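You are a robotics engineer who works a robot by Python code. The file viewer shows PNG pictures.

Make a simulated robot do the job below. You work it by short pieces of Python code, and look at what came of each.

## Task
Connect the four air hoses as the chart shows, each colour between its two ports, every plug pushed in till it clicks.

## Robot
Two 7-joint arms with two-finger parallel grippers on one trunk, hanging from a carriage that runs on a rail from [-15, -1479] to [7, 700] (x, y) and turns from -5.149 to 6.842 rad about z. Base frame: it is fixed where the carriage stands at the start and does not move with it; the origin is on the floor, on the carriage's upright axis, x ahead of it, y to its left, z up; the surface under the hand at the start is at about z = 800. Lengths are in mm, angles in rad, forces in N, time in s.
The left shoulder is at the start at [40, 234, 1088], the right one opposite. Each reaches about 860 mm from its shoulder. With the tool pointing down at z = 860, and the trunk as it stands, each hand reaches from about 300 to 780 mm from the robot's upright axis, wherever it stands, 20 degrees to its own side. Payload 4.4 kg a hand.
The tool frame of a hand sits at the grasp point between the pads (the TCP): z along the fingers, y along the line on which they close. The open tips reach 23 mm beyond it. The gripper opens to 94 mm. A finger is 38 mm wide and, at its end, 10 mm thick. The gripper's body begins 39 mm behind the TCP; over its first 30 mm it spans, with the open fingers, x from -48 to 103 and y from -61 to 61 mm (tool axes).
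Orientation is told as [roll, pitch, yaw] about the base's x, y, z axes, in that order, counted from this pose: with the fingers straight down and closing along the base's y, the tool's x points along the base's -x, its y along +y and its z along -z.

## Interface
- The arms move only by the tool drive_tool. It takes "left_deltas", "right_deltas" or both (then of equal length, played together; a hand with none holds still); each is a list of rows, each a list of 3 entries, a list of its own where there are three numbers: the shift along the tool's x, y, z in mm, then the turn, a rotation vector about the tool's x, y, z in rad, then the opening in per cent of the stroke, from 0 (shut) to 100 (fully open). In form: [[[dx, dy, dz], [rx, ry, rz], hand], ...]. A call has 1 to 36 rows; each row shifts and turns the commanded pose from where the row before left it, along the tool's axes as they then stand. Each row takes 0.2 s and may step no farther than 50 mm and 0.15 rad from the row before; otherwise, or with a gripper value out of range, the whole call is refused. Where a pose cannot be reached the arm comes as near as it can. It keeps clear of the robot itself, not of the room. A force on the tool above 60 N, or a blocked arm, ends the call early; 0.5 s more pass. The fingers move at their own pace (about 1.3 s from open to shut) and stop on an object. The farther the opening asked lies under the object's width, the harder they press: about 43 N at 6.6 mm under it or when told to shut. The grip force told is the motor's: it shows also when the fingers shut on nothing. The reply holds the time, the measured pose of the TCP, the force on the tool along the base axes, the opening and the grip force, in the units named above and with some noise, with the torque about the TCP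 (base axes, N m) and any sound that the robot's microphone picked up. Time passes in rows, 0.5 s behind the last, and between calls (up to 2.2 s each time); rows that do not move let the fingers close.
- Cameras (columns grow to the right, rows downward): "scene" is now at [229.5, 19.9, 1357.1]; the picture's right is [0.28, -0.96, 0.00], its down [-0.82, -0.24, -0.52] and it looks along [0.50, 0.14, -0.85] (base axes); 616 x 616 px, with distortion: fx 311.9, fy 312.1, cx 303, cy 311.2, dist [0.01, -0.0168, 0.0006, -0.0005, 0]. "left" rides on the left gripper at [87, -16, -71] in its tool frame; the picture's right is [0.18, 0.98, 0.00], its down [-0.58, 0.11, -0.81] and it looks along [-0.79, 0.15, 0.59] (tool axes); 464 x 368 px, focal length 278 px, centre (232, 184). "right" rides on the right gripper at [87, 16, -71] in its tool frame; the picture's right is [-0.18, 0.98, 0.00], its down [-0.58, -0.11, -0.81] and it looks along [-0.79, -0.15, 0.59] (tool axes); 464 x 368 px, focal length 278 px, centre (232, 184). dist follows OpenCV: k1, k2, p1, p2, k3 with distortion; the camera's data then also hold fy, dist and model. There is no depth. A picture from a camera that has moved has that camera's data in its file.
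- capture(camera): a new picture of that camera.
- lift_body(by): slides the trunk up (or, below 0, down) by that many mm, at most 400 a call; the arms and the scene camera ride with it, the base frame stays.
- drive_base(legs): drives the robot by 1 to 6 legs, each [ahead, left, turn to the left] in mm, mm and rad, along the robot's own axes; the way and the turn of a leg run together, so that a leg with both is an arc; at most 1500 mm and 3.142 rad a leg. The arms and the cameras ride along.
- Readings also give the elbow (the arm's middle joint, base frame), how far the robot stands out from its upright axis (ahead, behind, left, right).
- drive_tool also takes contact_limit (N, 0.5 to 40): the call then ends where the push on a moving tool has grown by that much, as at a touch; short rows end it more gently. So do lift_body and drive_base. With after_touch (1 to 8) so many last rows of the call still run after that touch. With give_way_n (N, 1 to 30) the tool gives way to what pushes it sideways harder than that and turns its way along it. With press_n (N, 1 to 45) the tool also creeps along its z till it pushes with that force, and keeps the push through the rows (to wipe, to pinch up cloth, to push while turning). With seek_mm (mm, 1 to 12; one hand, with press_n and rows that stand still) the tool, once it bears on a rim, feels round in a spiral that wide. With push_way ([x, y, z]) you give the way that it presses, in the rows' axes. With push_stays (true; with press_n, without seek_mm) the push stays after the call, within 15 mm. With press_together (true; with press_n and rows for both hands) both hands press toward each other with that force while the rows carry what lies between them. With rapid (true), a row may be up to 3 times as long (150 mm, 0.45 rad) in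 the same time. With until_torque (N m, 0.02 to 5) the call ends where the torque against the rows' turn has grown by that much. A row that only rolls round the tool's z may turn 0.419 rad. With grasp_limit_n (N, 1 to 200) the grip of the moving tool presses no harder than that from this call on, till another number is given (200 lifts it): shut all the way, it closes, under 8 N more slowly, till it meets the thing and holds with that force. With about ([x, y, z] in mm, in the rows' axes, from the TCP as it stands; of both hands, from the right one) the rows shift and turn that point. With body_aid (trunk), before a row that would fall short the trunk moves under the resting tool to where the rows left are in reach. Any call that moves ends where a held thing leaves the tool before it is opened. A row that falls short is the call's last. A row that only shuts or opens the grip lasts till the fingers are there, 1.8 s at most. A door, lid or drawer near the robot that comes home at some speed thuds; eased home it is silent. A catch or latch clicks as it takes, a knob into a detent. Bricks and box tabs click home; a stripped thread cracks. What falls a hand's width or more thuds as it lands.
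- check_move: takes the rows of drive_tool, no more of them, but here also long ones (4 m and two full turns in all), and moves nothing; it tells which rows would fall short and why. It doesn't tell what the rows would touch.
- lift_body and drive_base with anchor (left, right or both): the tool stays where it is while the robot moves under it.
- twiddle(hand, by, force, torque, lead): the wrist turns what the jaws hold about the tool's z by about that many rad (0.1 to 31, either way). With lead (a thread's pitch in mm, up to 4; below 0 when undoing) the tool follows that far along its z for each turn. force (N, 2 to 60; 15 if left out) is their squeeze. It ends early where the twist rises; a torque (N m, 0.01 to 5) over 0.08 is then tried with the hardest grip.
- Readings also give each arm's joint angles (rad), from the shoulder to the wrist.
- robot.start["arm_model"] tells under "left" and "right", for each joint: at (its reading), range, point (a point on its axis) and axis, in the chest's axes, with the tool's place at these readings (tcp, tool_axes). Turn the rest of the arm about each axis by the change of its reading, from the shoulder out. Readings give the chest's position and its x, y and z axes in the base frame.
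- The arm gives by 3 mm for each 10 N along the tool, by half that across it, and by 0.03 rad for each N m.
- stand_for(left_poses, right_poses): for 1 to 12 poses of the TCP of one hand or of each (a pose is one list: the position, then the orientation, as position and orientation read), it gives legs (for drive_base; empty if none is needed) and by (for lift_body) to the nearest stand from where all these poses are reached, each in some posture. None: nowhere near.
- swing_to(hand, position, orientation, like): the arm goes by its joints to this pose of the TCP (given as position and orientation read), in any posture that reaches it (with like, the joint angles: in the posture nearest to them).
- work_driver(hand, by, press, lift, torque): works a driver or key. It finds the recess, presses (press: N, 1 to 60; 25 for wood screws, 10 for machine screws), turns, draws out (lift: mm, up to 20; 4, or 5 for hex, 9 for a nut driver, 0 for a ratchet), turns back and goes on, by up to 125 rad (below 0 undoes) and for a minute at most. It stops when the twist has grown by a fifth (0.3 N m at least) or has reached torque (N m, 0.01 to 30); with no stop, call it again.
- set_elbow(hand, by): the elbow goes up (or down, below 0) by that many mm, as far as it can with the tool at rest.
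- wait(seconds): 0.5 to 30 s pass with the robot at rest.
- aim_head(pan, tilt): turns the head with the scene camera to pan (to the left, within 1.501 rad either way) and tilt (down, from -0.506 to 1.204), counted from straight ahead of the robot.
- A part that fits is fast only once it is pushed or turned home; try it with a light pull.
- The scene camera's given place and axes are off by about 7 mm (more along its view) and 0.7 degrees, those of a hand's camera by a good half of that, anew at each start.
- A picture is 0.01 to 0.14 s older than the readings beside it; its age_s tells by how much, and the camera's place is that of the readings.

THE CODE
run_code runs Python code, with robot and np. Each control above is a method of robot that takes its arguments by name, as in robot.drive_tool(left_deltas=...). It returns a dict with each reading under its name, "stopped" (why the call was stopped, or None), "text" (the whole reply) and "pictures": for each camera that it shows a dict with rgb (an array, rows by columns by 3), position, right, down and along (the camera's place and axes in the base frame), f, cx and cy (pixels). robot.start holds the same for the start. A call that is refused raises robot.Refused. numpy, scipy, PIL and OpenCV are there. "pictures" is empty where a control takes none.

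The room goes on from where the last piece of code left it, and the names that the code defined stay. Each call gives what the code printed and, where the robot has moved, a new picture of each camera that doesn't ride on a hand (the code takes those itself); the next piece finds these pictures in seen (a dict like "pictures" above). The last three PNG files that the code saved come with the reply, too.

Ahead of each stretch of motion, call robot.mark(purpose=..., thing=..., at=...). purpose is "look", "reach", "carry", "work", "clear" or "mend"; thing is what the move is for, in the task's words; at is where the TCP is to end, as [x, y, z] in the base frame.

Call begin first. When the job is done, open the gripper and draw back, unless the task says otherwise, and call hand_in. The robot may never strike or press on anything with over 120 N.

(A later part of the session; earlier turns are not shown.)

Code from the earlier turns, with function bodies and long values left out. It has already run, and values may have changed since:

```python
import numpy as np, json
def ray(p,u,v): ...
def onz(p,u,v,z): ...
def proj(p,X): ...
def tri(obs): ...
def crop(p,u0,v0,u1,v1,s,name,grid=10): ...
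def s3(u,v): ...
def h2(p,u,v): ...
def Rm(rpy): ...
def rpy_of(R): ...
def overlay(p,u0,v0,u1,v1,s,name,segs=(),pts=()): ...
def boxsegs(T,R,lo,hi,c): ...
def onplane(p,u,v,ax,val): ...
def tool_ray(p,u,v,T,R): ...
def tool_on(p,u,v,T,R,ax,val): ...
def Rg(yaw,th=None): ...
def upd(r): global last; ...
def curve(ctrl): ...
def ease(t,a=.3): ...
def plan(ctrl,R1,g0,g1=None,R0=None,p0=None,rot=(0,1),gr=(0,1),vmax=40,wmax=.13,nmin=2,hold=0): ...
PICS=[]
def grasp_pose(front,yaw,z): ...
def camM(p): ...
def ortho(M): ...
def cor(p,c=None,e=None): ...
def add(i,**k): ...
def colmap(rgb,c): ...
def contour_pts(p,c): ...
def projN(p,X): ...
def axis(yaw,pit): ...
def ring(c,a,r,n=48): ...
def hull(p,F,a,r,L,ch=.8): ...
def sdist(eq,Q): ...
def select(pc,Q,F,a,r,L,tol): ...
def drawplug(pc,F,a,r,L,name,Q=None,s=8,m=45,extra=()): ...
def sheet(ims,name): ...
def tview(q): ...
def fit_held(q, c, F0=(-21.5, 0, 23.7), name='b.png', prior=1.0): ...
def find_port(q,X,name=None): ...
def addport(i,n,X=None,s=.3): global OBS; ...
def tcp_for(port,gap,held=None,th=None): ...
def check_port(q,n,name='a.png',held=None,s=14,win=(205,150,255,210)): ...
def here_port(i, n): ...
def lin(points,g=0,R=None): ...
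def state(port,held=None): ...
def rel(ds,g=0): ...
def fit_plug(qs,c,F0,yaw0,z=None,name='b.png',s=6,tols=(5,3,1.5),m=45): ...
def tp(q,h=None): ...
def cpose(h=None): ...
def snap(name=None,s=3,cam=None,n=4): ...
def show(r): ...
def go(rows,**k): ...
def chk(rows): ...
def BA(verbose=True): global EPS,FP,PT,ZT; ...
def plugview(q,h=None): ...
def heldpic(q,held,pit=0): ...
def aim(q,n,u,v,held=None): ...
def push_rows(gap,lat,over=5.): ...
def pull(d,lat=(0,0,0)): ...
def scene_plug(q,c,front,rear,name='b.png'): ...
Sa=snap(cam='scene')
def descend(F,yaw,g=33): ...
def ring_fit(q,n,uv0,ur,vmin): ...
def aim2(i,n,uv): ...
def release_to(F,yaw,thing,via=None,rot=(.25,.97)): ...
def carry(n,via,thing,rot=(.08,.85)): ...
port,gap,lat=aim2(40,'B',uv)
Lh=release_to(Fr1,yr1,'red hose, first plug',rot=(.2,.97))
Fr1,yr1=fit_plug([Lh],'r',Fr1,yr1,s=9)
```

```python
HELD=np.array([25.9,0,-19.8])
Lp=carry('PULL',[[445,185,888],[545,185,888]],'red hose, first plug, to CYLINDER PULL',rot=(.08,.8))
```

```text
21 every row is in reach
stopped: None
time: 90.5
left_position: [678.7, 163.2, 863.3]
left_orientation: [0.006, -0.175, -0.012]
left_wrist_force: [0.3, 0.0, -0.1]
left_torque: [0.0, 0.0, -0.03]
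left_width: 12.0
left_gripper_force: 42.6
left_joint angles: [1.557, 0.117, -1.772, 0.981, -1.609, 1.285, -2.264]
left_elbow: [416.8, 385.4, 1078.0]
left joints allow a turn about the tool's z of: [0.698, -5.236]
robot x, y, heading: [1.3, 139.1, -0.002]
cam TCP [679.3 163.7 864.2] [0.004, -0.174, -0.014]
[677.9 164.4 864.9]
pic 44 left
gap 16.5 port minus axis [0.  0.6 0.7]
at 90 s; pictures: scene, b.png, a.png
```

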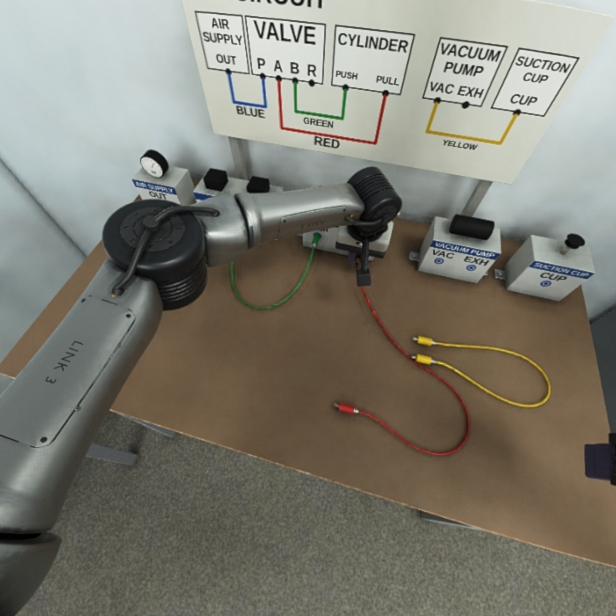

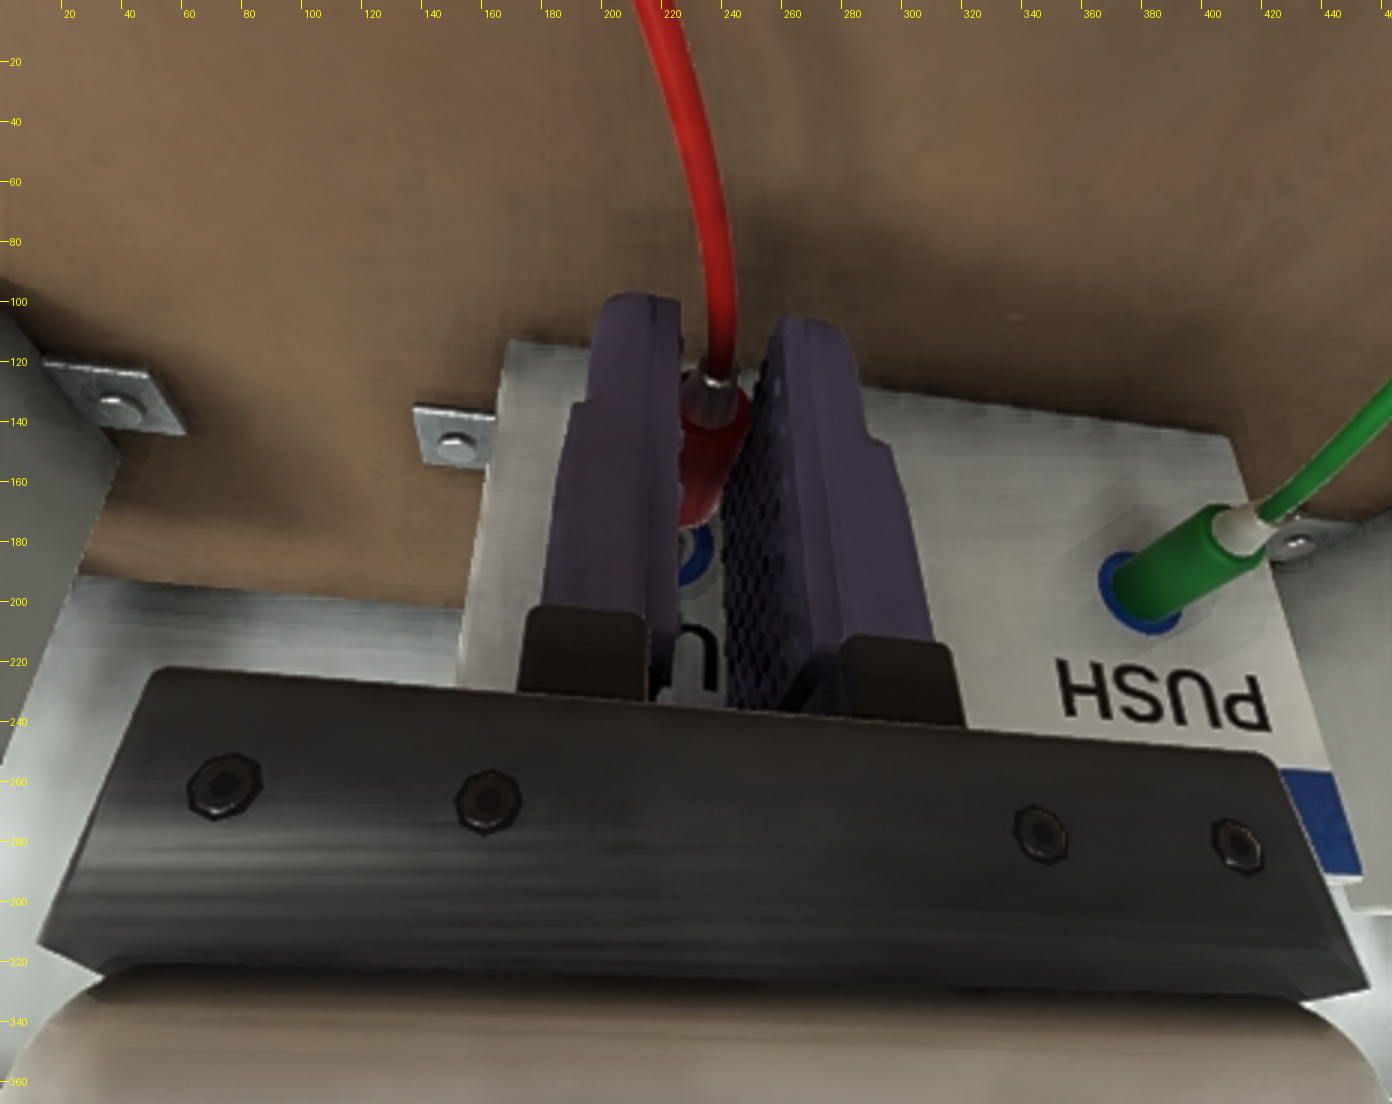

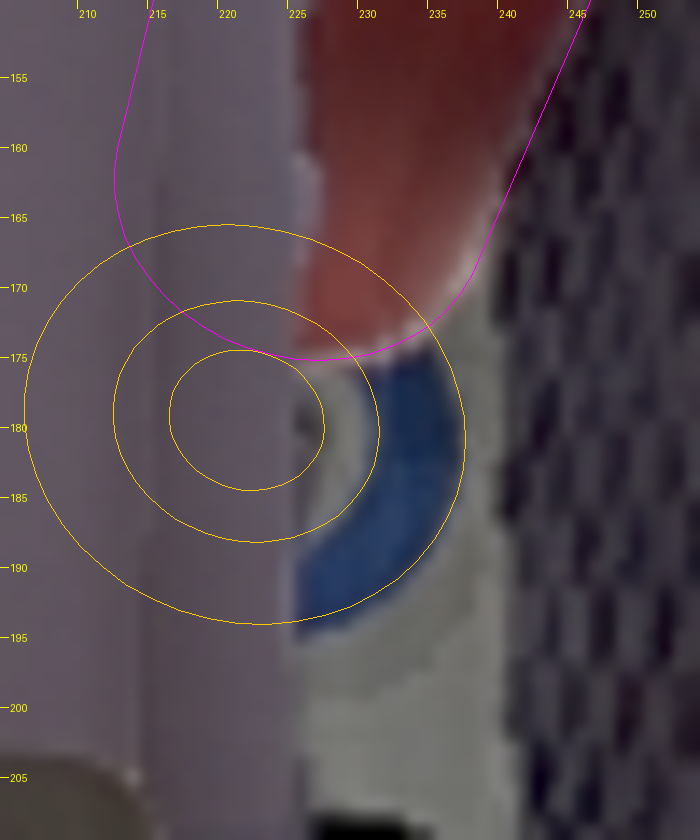

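```python
uv=ring_fit(Lp,'PULL',(221.7,180.7),(227,239.5),177)
port,gap,lat=aim(Lp,'PULL',*uv)
assert np.linalg.norm(lat)<2.5
robot.mark(purpose='work',thing='push red plug into CYLINDER PULL',at=tcp_for(port,0).tolist())
r=go(push_rows(gap+.3,lat*.85),contact_limit=28);state(port)
q=snap();check_port(q,'PULL',win=(200,110,260,210),s=9)
```

```text
ring at [221.67, 180.73] 44 mad 0.08
port [721.8 163.7 845.9] gap 16.5 lateral [0.  0.4 1.6]
stopped: None
time: 93.1
left_position: [696.2, 163.0, 866.2]
left_orientation: [0.008, -0.159, -0.01]
left_wrist_force: [-15.3, 3.5, 4.5]
left_torque: [0.05, 0.21, 0.1]
left_width: 12.0
left_gripper_force: 43.0
left_joint angles: [1.545, 0.052, -1.756, 0.819, -1.583, 1.306, -2.363]
left_elbow: [418.7, 360.9, 1072.0]
left joints allow a turn about the tool's z of: [0.524, -5.236]
robot x, y, heading: [1.3, 139.2, -0.001]
heard: snap
cam TCP [695.2 164.  865.2] [0.009, -0.16, -0.013]
TCP [695.2 164.  865.2] rpy [0.009, -0.16, -0.013] gap 1.0 lateral [-0.  -0.2  0.9]
pic 45 left
gap 1.0 port minus axis [-0.  -0.   0.1]
at 93 s; pictures: scene, a.png
```

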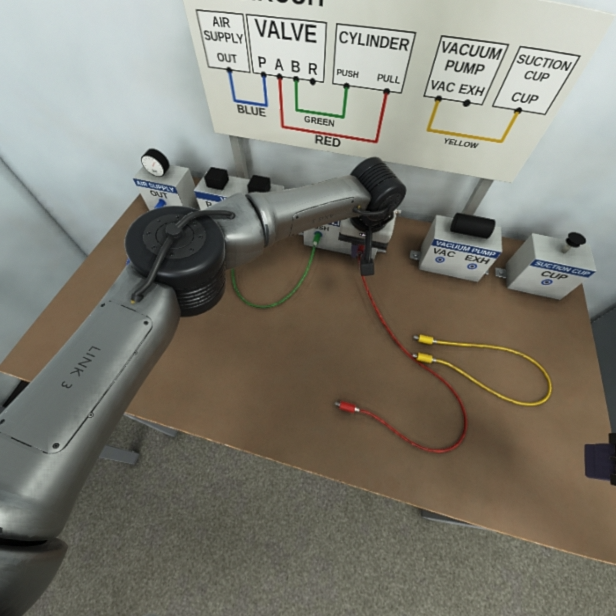

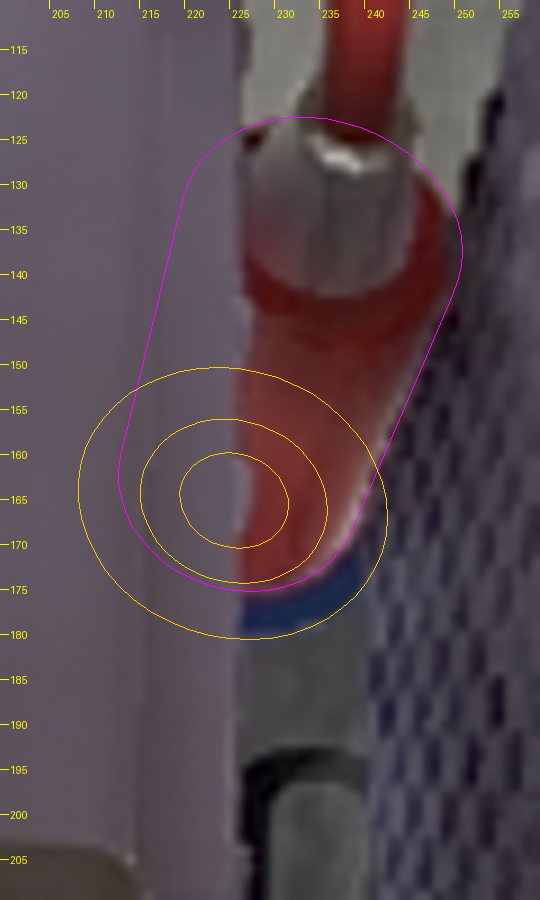

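```python
robot.mark(purpose='work',thing='light pull on red plug in CYLINDER PULL',at=[694,164,865])
r=pull(8.3,(0,0,0));state(port)
Sq=snap(cam='scene')
Fr2,yr2=scene_plug(Sq,'r',(338.5,405),(354.5,409),'b.png')
crop(Sq,380,310,480,400,12,'a.png')
```

```text
stopped: None
time: 94.1
left_position: [695.8, 163.0, 865.7]
left_orientation: [0.007, -0.179, -0.009]
left_wrist_force: [3.3, 1.8, 0.2]
left_mean force: [2.54, 2.36, 1.01]
left_torque: [0.08, -0.05, 0.05]
left_width: 12.0
left_gripper_force: 43.2
left_joint angles: [1.546, 0.073, -1.763, 0.869, -1.599, 1.288, -2.33]
left_elbow: [417.1, 364.7, 1071.5]
left joints allow a turn about the tool's z of: [0.524, -5.236]
robot x, y, heading: [1.3, 139.1, -0.002]
cam TCP [694.7 163.7 866.5] [0.005, -0.178, -0.01]
TCP [694.7 163.7 866.5] rpy [0.005, -0.178, -0.01] gap 1.1 lateral [ 0.   0.1 -0.8]
pic 46 scene
plug front [374.9 136.3 807.9] yaw deg 90.5 r 7.38 [47]
at 94 s; pictures: scene, b.png, a.png
```

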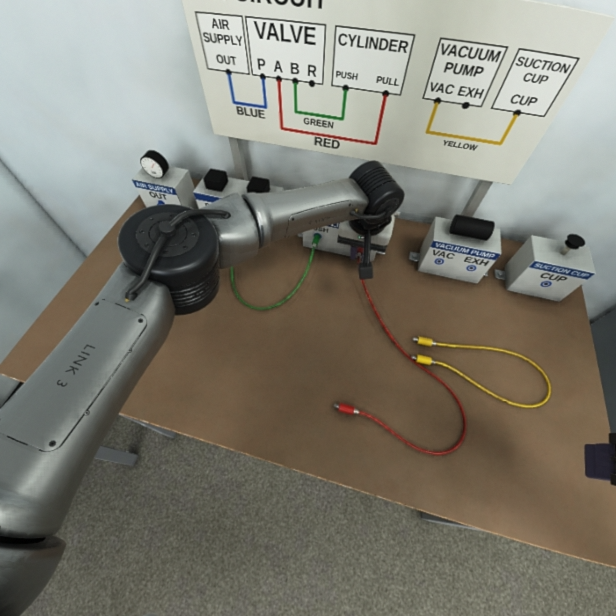

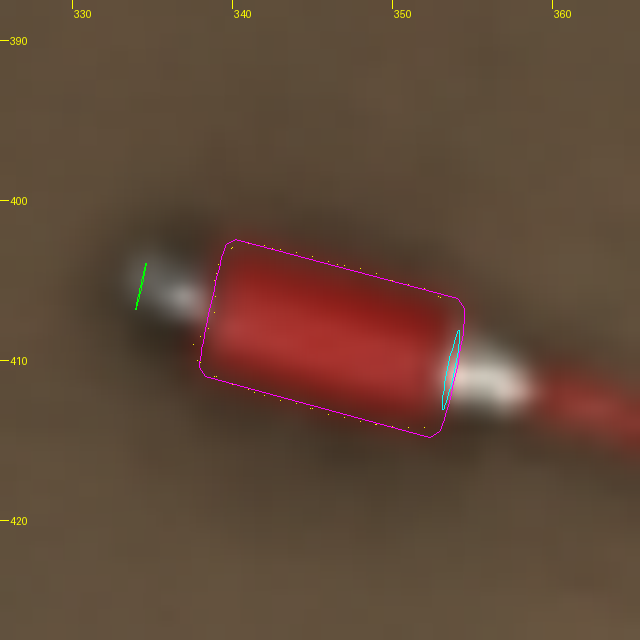

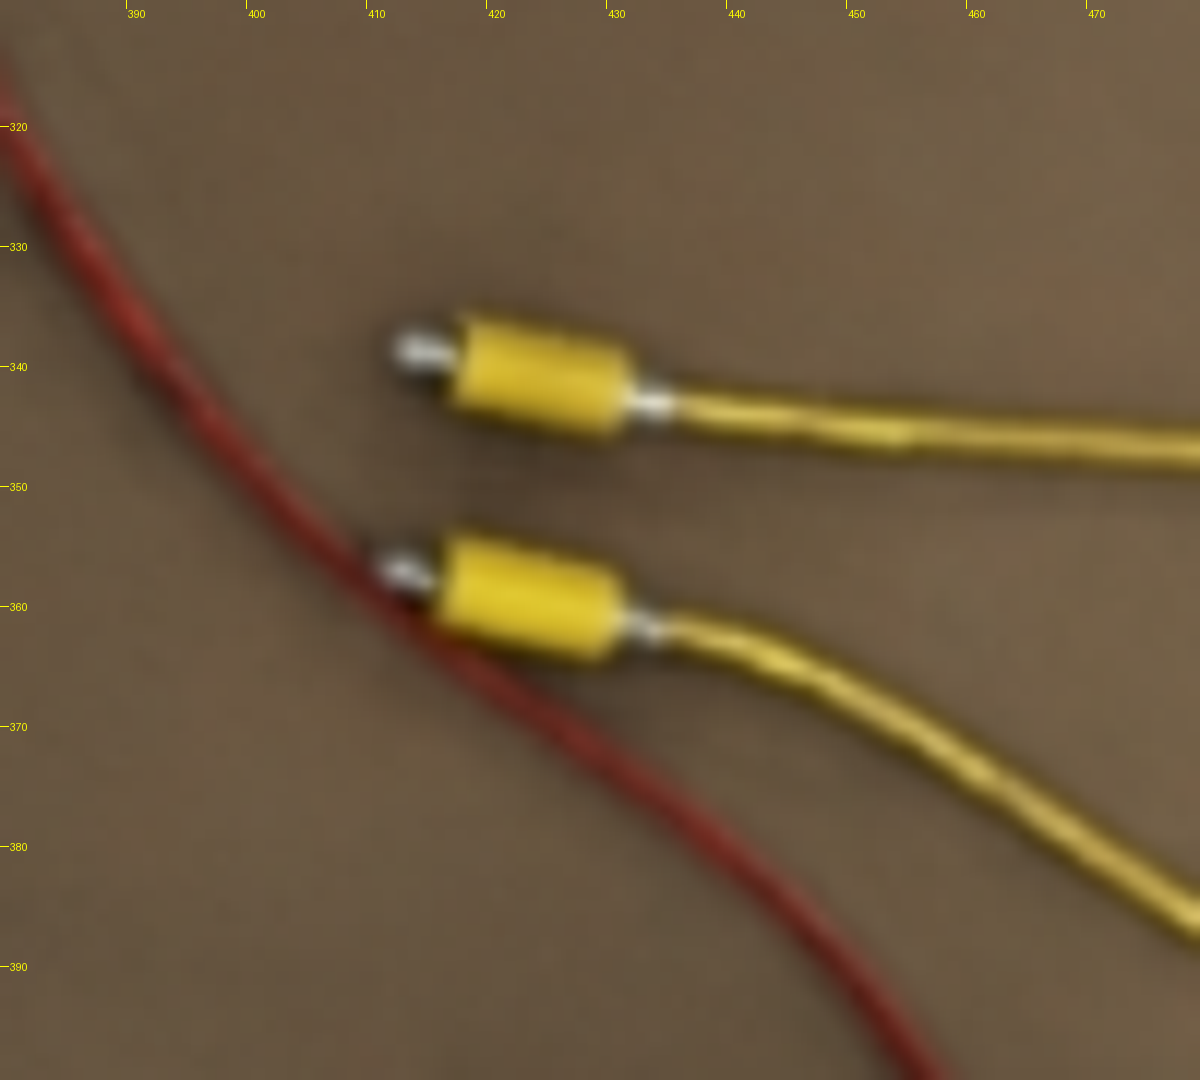

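```python
Lh=release_to(Fr2,yr2,'red hose, second plug',rot=(.22,.97))
Fr2,yr2=fit_plug([Lh],'r',Fr2,yr2,s=9)
```

```text
20 every row is in reach
None 31.2
stopped: None
time: 99.4
left_position: [371.0, 111.1, 882.5]
left_orientation: [-0.002, -0.17, 1.574]
left_wrist_force: [-0.2, -0.5, 0.1]
left_torque: [0.0, 0.01, 0.0]
left_width: 31.2
left_gripper_force: 0.1
left_joint angles: [1.702, 0.141, -1.838, 1.969, -1.506, 1.457, 0.234]
left_elbow: [413.0, 394.2, 1130.9]
left joints allow a turn about the tool's z of: [3.142, -2.793]
robot x, y, heading: [1.3, 139.1, -0.002]
cam TCP [371.9 111.  881.5] [0.0, -0.17, 1.575]
hover [375.1 110.6 882.4]
pic 47 left
plug front [375.6 135.7 807.9] yaw deg 90.0 r 7.16 [153]
at 99 s; pictures: scene, a.png, b.png
```

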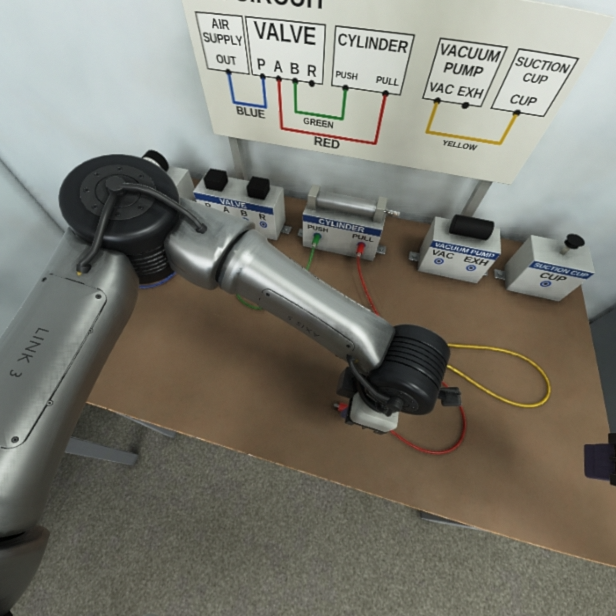

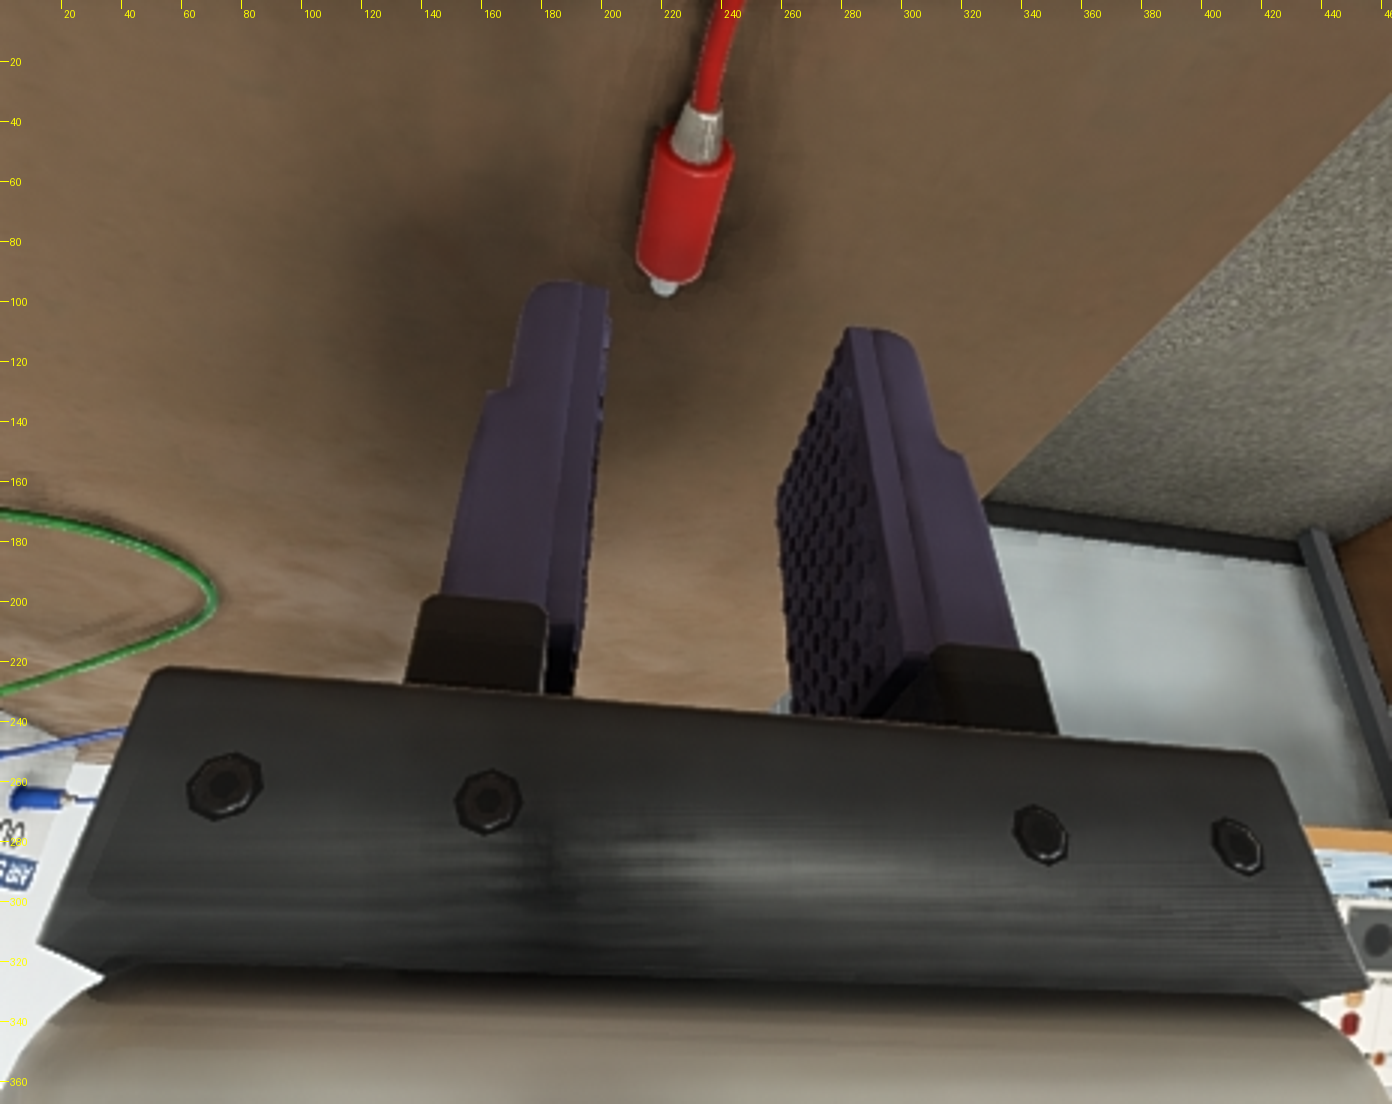

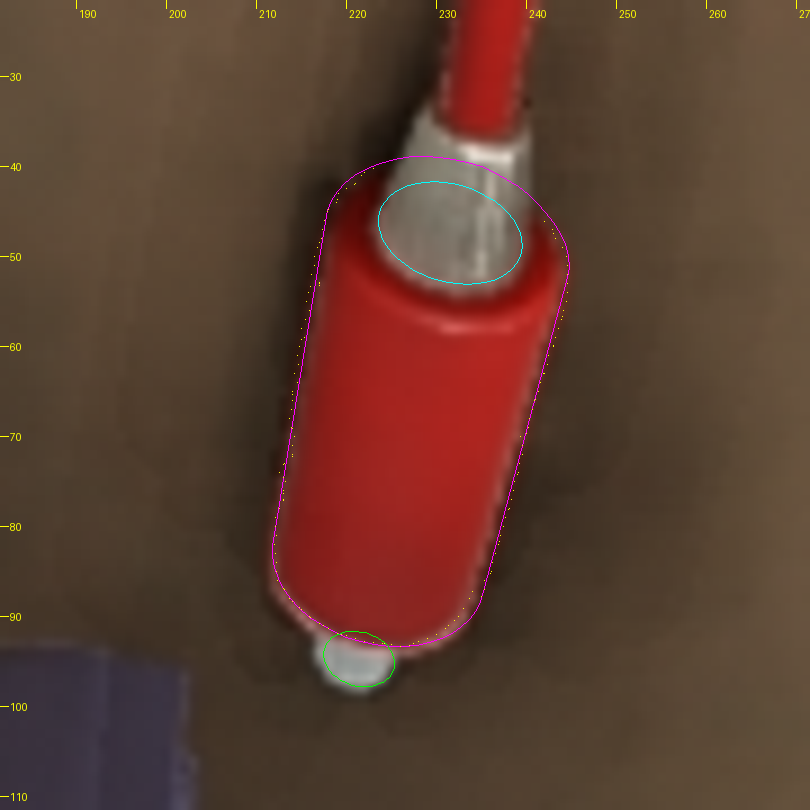

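```python
q,hd=descend(Fr2+[0,.4,0],yr2)
```

```text
stopped: None
time: 101.4
left_position: [375.2, 110.7, 825.9]
left_orientation: [0.002, -0.179, 1.575]
left_wrist_force: [-1.0, 0.3, -0.3]
left_torque: [-0.01, 0.0, 0.01]
left_width: 12.4
left_gripper_force: 43.2
left_joint angles: [1.613, 0.117, -1.915, 1.916, -1.604, 1.41, 0.23]
left_elbow: [417.9, 386.0, 1093.4]
left joints allow a turn about the tool's z of: [3.142, -2.793]
robot x, y, heading: [1.3, 139.1, -0.002]
cam TCP [376.1 110.6 827.2] [0.002, -0.178, 1.574]
aim [375.6 110.4 827.3]
held by geometry [ 25.4  -0.  -18.7]
pic 48 left
at 101 s; pictures: scene, b.png
```

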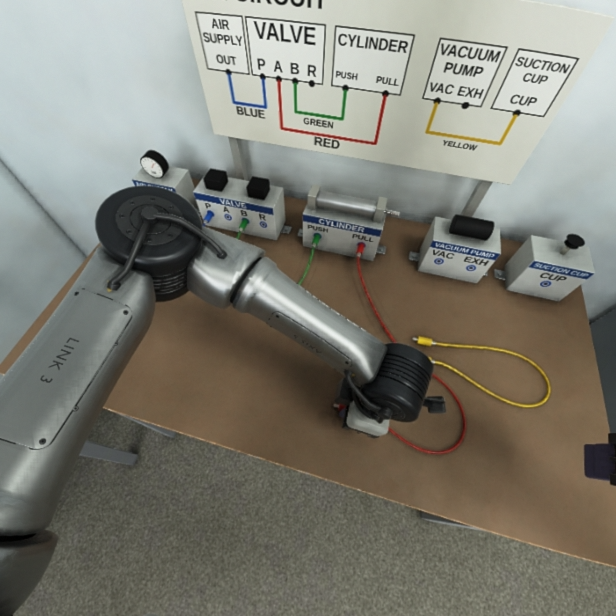

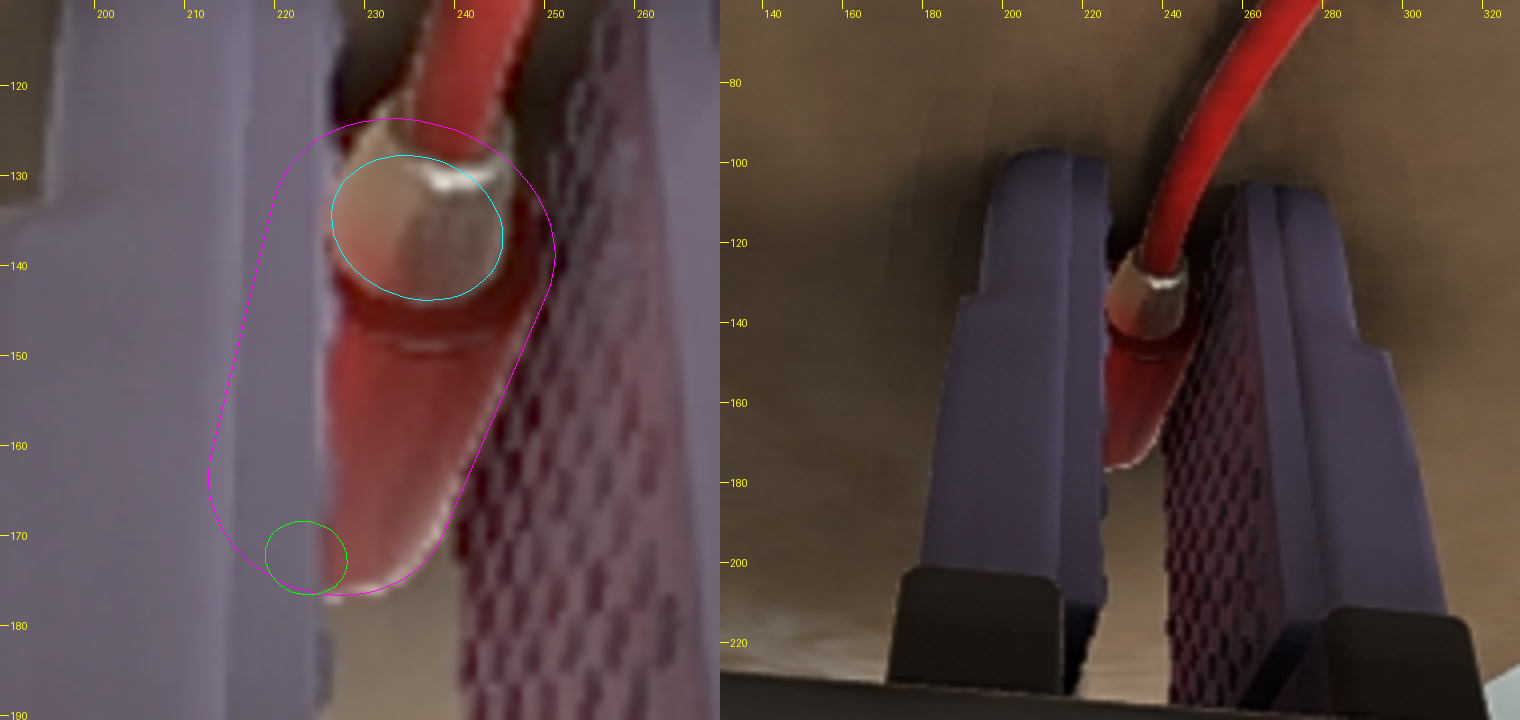

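```python
HELD=np.array([25.9,0,-18.9])
Lp=carry('A',[[385,260,895],[440,450,900],[560,485,892]],'red hose, second plug, to VALVE A',rot=(.1,.82))
```

```text
22 every row is in reach
stopped: None
time: 106.1
left_position: [683.2, 479.1, 864.3]
left_orientation: [0.0, -0.171, -0.012]
left_wrist_force: [-0.4, 0.2, -0.6]
left_torque: [-0.04, 0.04, -0.05]
left_width: 12.3
left_gripper_force: 42.9
left_joint angles: [1.646, 0.668, -1.936, 1.126, -1.449, 1.155, -2.705]
left_elbow: [356.5, 584.6, 1100.4]
left joints allow a turn about the tool's z of: [0.175, -5.76]
robot x, y, heading: [1.3, 139.1, -0.002]
cam TCP [683.4 480.5 864. ] [0.001, -0.172, -0.012]
[680.7 481.6 864.1]
pic 49 left
gap 15.3 port minus axis [0.  1.1 0.1]
at 106 s; pictures: scene, b.png, a.png
```

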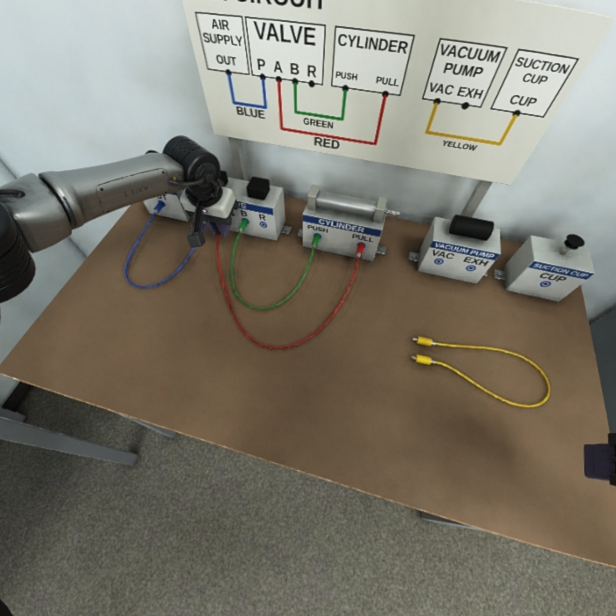

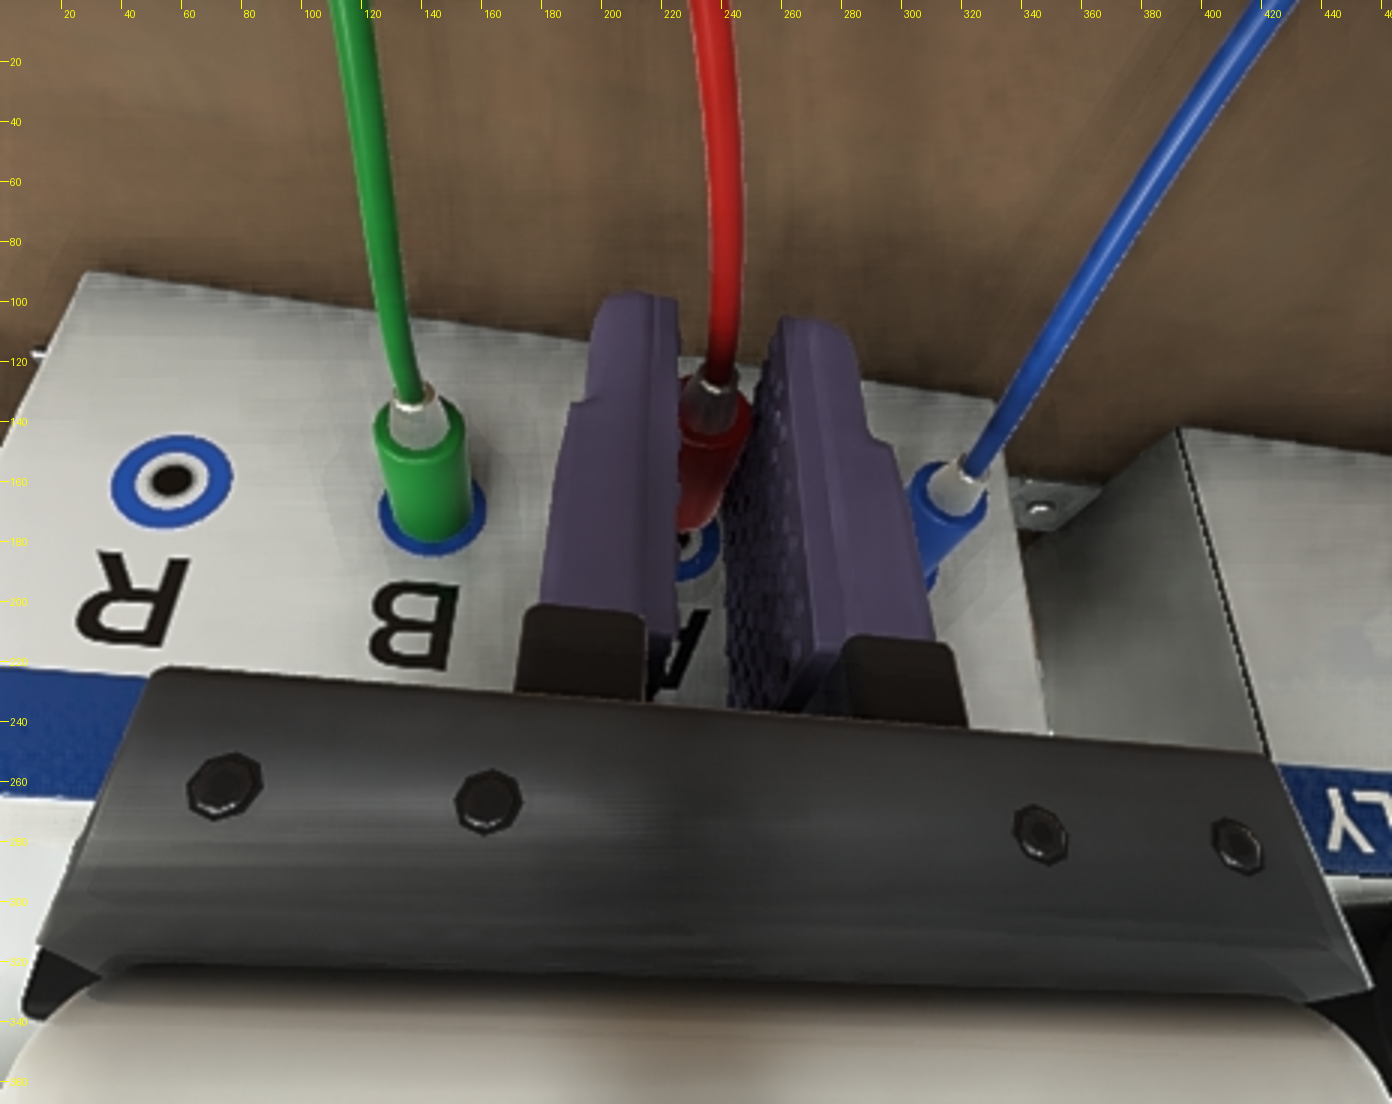

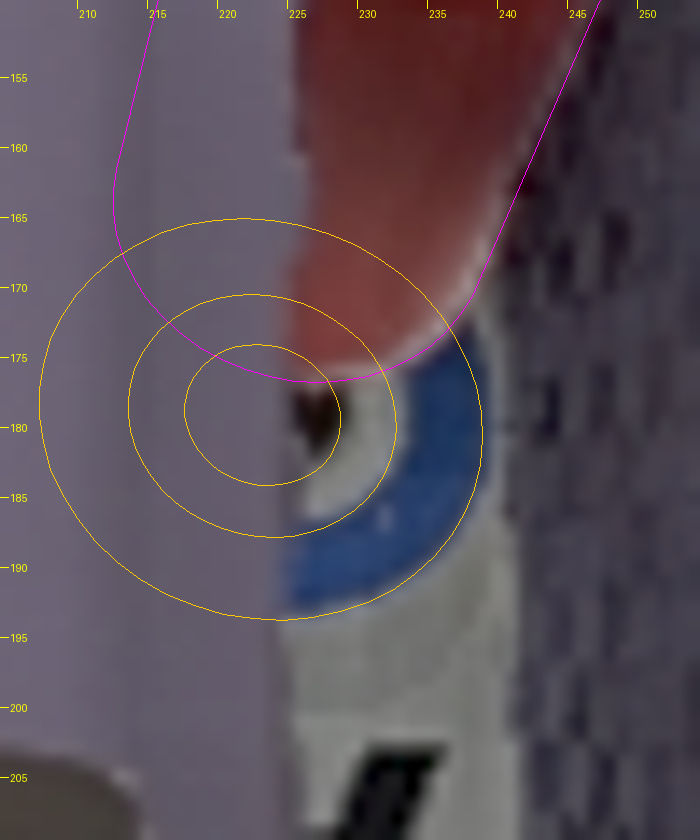

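```python
uv=ring_fit(Lp,'A',(223.9,178.7),(226,240),178.5)
port,gap,lat=aim(Lp,'A',*uv)
assert np.linalg.norm(lat)<2.5
robot.mark(purpose='work',thing='push red plug into VALVE A',at=tcp_for(port,0).tolist())
r=go(push_rows(gap,lat*.9),contact_limit=28);state(port)
q=snap();check_port(q,'A',win=(200,110,260,210),s=9)
```

```text
ring at [223.96, 178.72] 43 mad 0.08
port [724.6 481.5 844.9] gap 15.3 lateral [ 0.   1.5 -0.2]
stopped: None
time: 108.5
left_position: [699.4, 480.7, 864.8]
left_orientation: [-0.003, -0.165, -0.014]
left_wrist_force: [-11.8, -2.1, 5.5]
left_torque: [-0.06, 0.03, -0.01]
left_width: 12.3
left_gripper_force: 43.2
left_joint angles: [1.623, 0.616, -1.915, 1.005, -1.421, 1.173, -2.777]
left_elbow: [363.8, 566.1, 1096.1]
left joints allow a turn about the tool's z of: [0.175, -5.934]
robot x, y, heading: [1.3, 139.1, -0.002]
heard: snap
cam TCP [698.8 482.2 865. ] [-0.004, -0.167, -0.015]
TCP [698.8 482.2 865. ] rpy [-0.004, -0.167, -0.015] gap 0.1 lateral [-0.  -0.3 -1. ]
pic 50 left
gap 0.1 port minus axis [-0.  -0.6 -0.7]
at 109 s; pictures: scene, a.png
```

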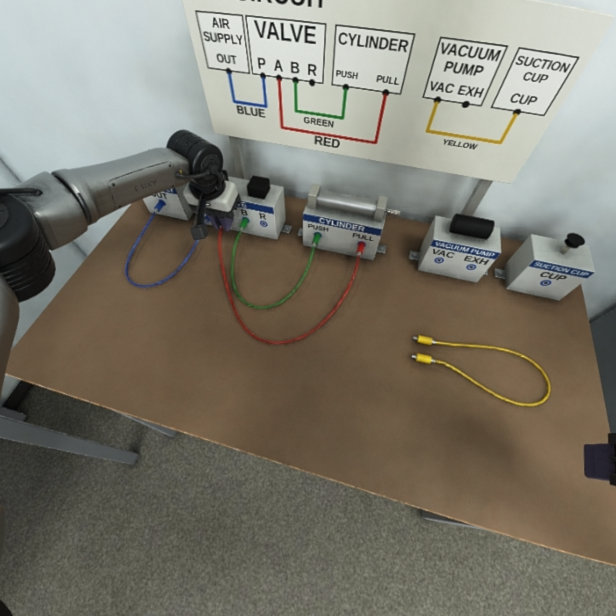

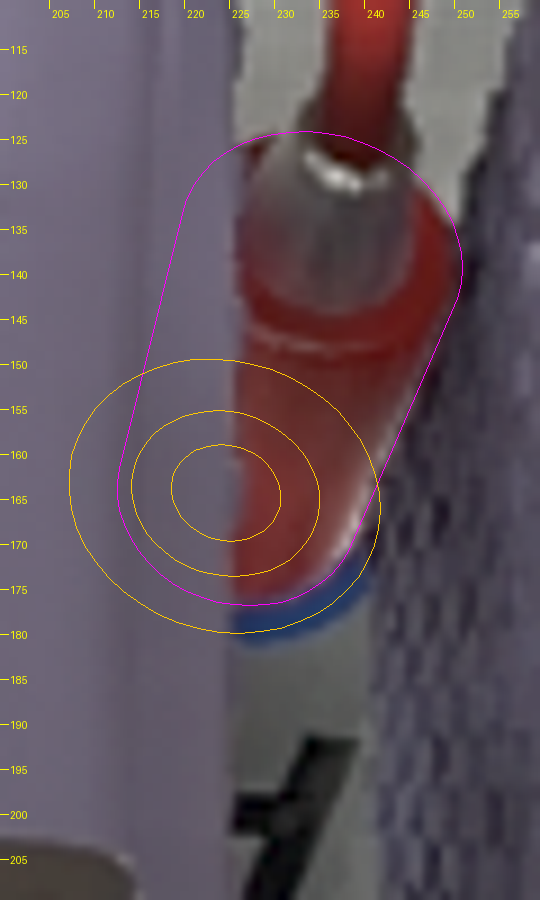

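```python
robot.mark(purpose='work',thing='light pull on red plug in VALVE A',at=[697,481,864])
r=pull(7.5,(0,-.3,.2));state(port)
Sq=snap(cam='scene')
Fy1,yy1=scene_plug(Sq,'y',(418,340),(431.5,342.5),'a.png')
Fy2,yy2=scene_plug(Sq,'y',(417,358),(431,361),'b.png')
```

```text
stopped: None
time: 109.6
left_position: [699.2, 480.7, 864.5]
left_orientation: [-0.001, -0.181, -0.01]
left_wrist_force: [7.4, -0.4, 0.3]
left_mean force: [5.66, -0.34, -0.29]
left_torque: [-0.01, -0.13, 0.02]
left_width: 12.3
left_gripper_force: 42.8
left_joint angles: [1.627, 0.634, -1.918, 1.042, -1.436, 1.157, -2.754]
left_elbow: [361.3, 568.6, 1093.8]
left joints allow a turn about the tool's z of: [0.175, -5.76]
robot x, y, heading: [1.3, 139.1, -0.002]
cam TCP [699.3 481.6 864. ] [-0.002, -0.179, -0.011]
TCP [699.3 481.6 864. ] rpy [-0.002, -0.179, -0.011] gap -0.7 lateral [ 0.   0.2 -0.4]
pic 51 scene
plug front [541.3  14.1 807.9] yaw deg 92.4 r 8.01 [45]
plug front [502.4  12.9 807.9] yaw deg 90.8 r 8.26 [47]
at 110 s; pictures: scene, a.png, b.png
```

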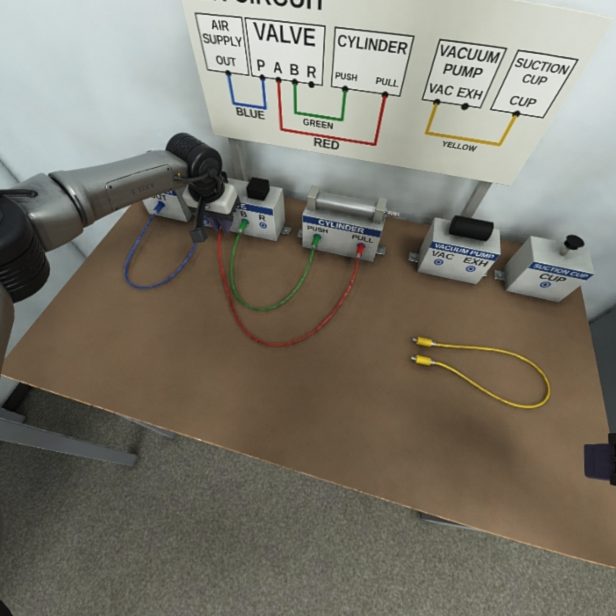

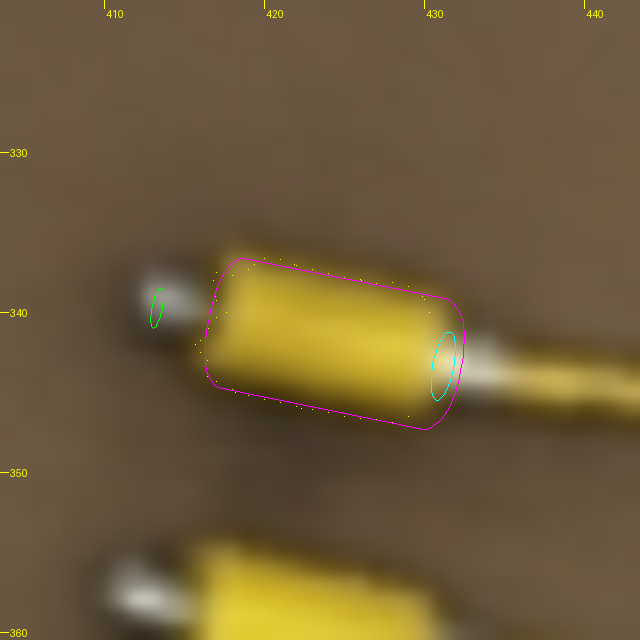

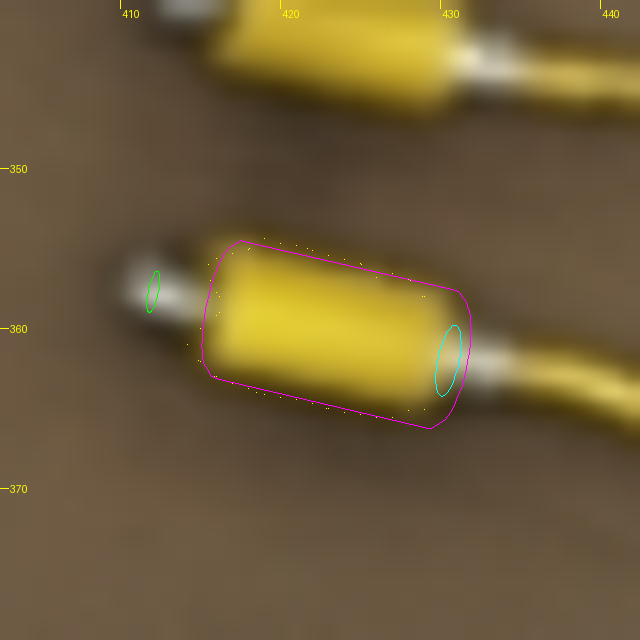

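```python
T,R=cpose()
park=np.array([610,470,930.])
rows=[[[0,0,0],[0,0,0],33]]+plan([T+[-5,0,42],T+[-35,0,64],park],Rg(0),33,33,vmax=32)
robot.mark(purpose='clear',thing='red plug in VALVE A',at=park.tolist())
r=go(rows)
Lv=snap('c.png')
pg,Rr=grasp_pose(Fy1,yy1,827.4);hov=pg+[0,0,55]
robot.mark(purpose='reach',thing='yellow hose, first plug',at=pg.tolist())
r=upd(robot.drive_base(legs=[[-3,-356,0]]));show(r)
La=snap();Sa=snap(cam='scene');ia=len(PICS)-2
rows=plan([hov+[15,30,40],hov],Rr,33,33,rot=(0,.97),wmax=.145)
c=robot.check_move(left_deltas=rows)['text'];print(c);assert c.startswith('every row')
r=go(rows);print(hov)
Lh=snap('a.png')
Fy1,yy1=fit_plug([Lh],'y',Fy1,yy1,s=9)
```

```text
stopped: None
time: 112.7
left_position: [605.8, 469.1, 929.6]
left_orientation: [0.001, -0.166, -0.006]
left_wrist_force: [0.0, -0.1, -0.5]
left_torque: [0.0, 0.02, 0.02]
left_width: 31.4
left_gripper_force: 0.0
left_joint angles: [1.805, 0.866, -1.929, 1.555, -1.522, 1.265, -2.47]
left_elbow: [303.7, 638.3, 1140.8]
left joints allow a turn about the tool's z of: [0.524, -5.411]
robot x, y, heading: [1.3, 139.1, -0.002]
cam TCP [605.  469.5 929.6] [0.003, -0.168, -0.004]
pic 52 left
stopped: None
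time: 115.6
left_position: [599.4, 108.4, 929.6]
left_orientation: [0.0, -0.167, 0.005]
left_wrist_force: [0.4, -1.3, 0.2]
left_torque: [0.01, 0.02, 0.02]
left_width: 31.4
left_gripper_force: 0.0
left_joint angles: [1.803, 0.864, -1.927, 1.55, -1.52, 1.265, -2.473]
left_elbow: [298.4, 275.0, 1139.7]
robot x, y, heading: [1.6, -223.1, 0.005]
pic 53 left
pic 54 scene
every row is in reach
stopped: None
time: 119.1
left_position: [541.7, -14.8, 880.5]
left_orientation: [-0.002, -0.175, 1.612]
left_wrist_force: [-0.8, -0.4, 0.0]
left_torque: [0.0, 0.03, -0.01]
left_width: 31.4
left_gripper_force: 0.1
left_joint angles: [1.761, 0.621, -1.99, 1.693, -1.536, 1.403, -0.496]
left_elbow: [353.8, 205.7, 1140.8]
left joints allow a turn about the tool's z of: [2.443, -3.491]
robot x, y, heading: [1.6, -223.3, 0.005]
cam TCP [540.9 -12.  881.9] [-0.001, -0.176, 1.612]
[542.4 -11.6 882.4]
pic 55 left
plug front [541.3  16.4 807.9] yaw deg 91.8 r 7.00 [255]
at 119 s; pictures: scene, c.png, a.png, b.png
```

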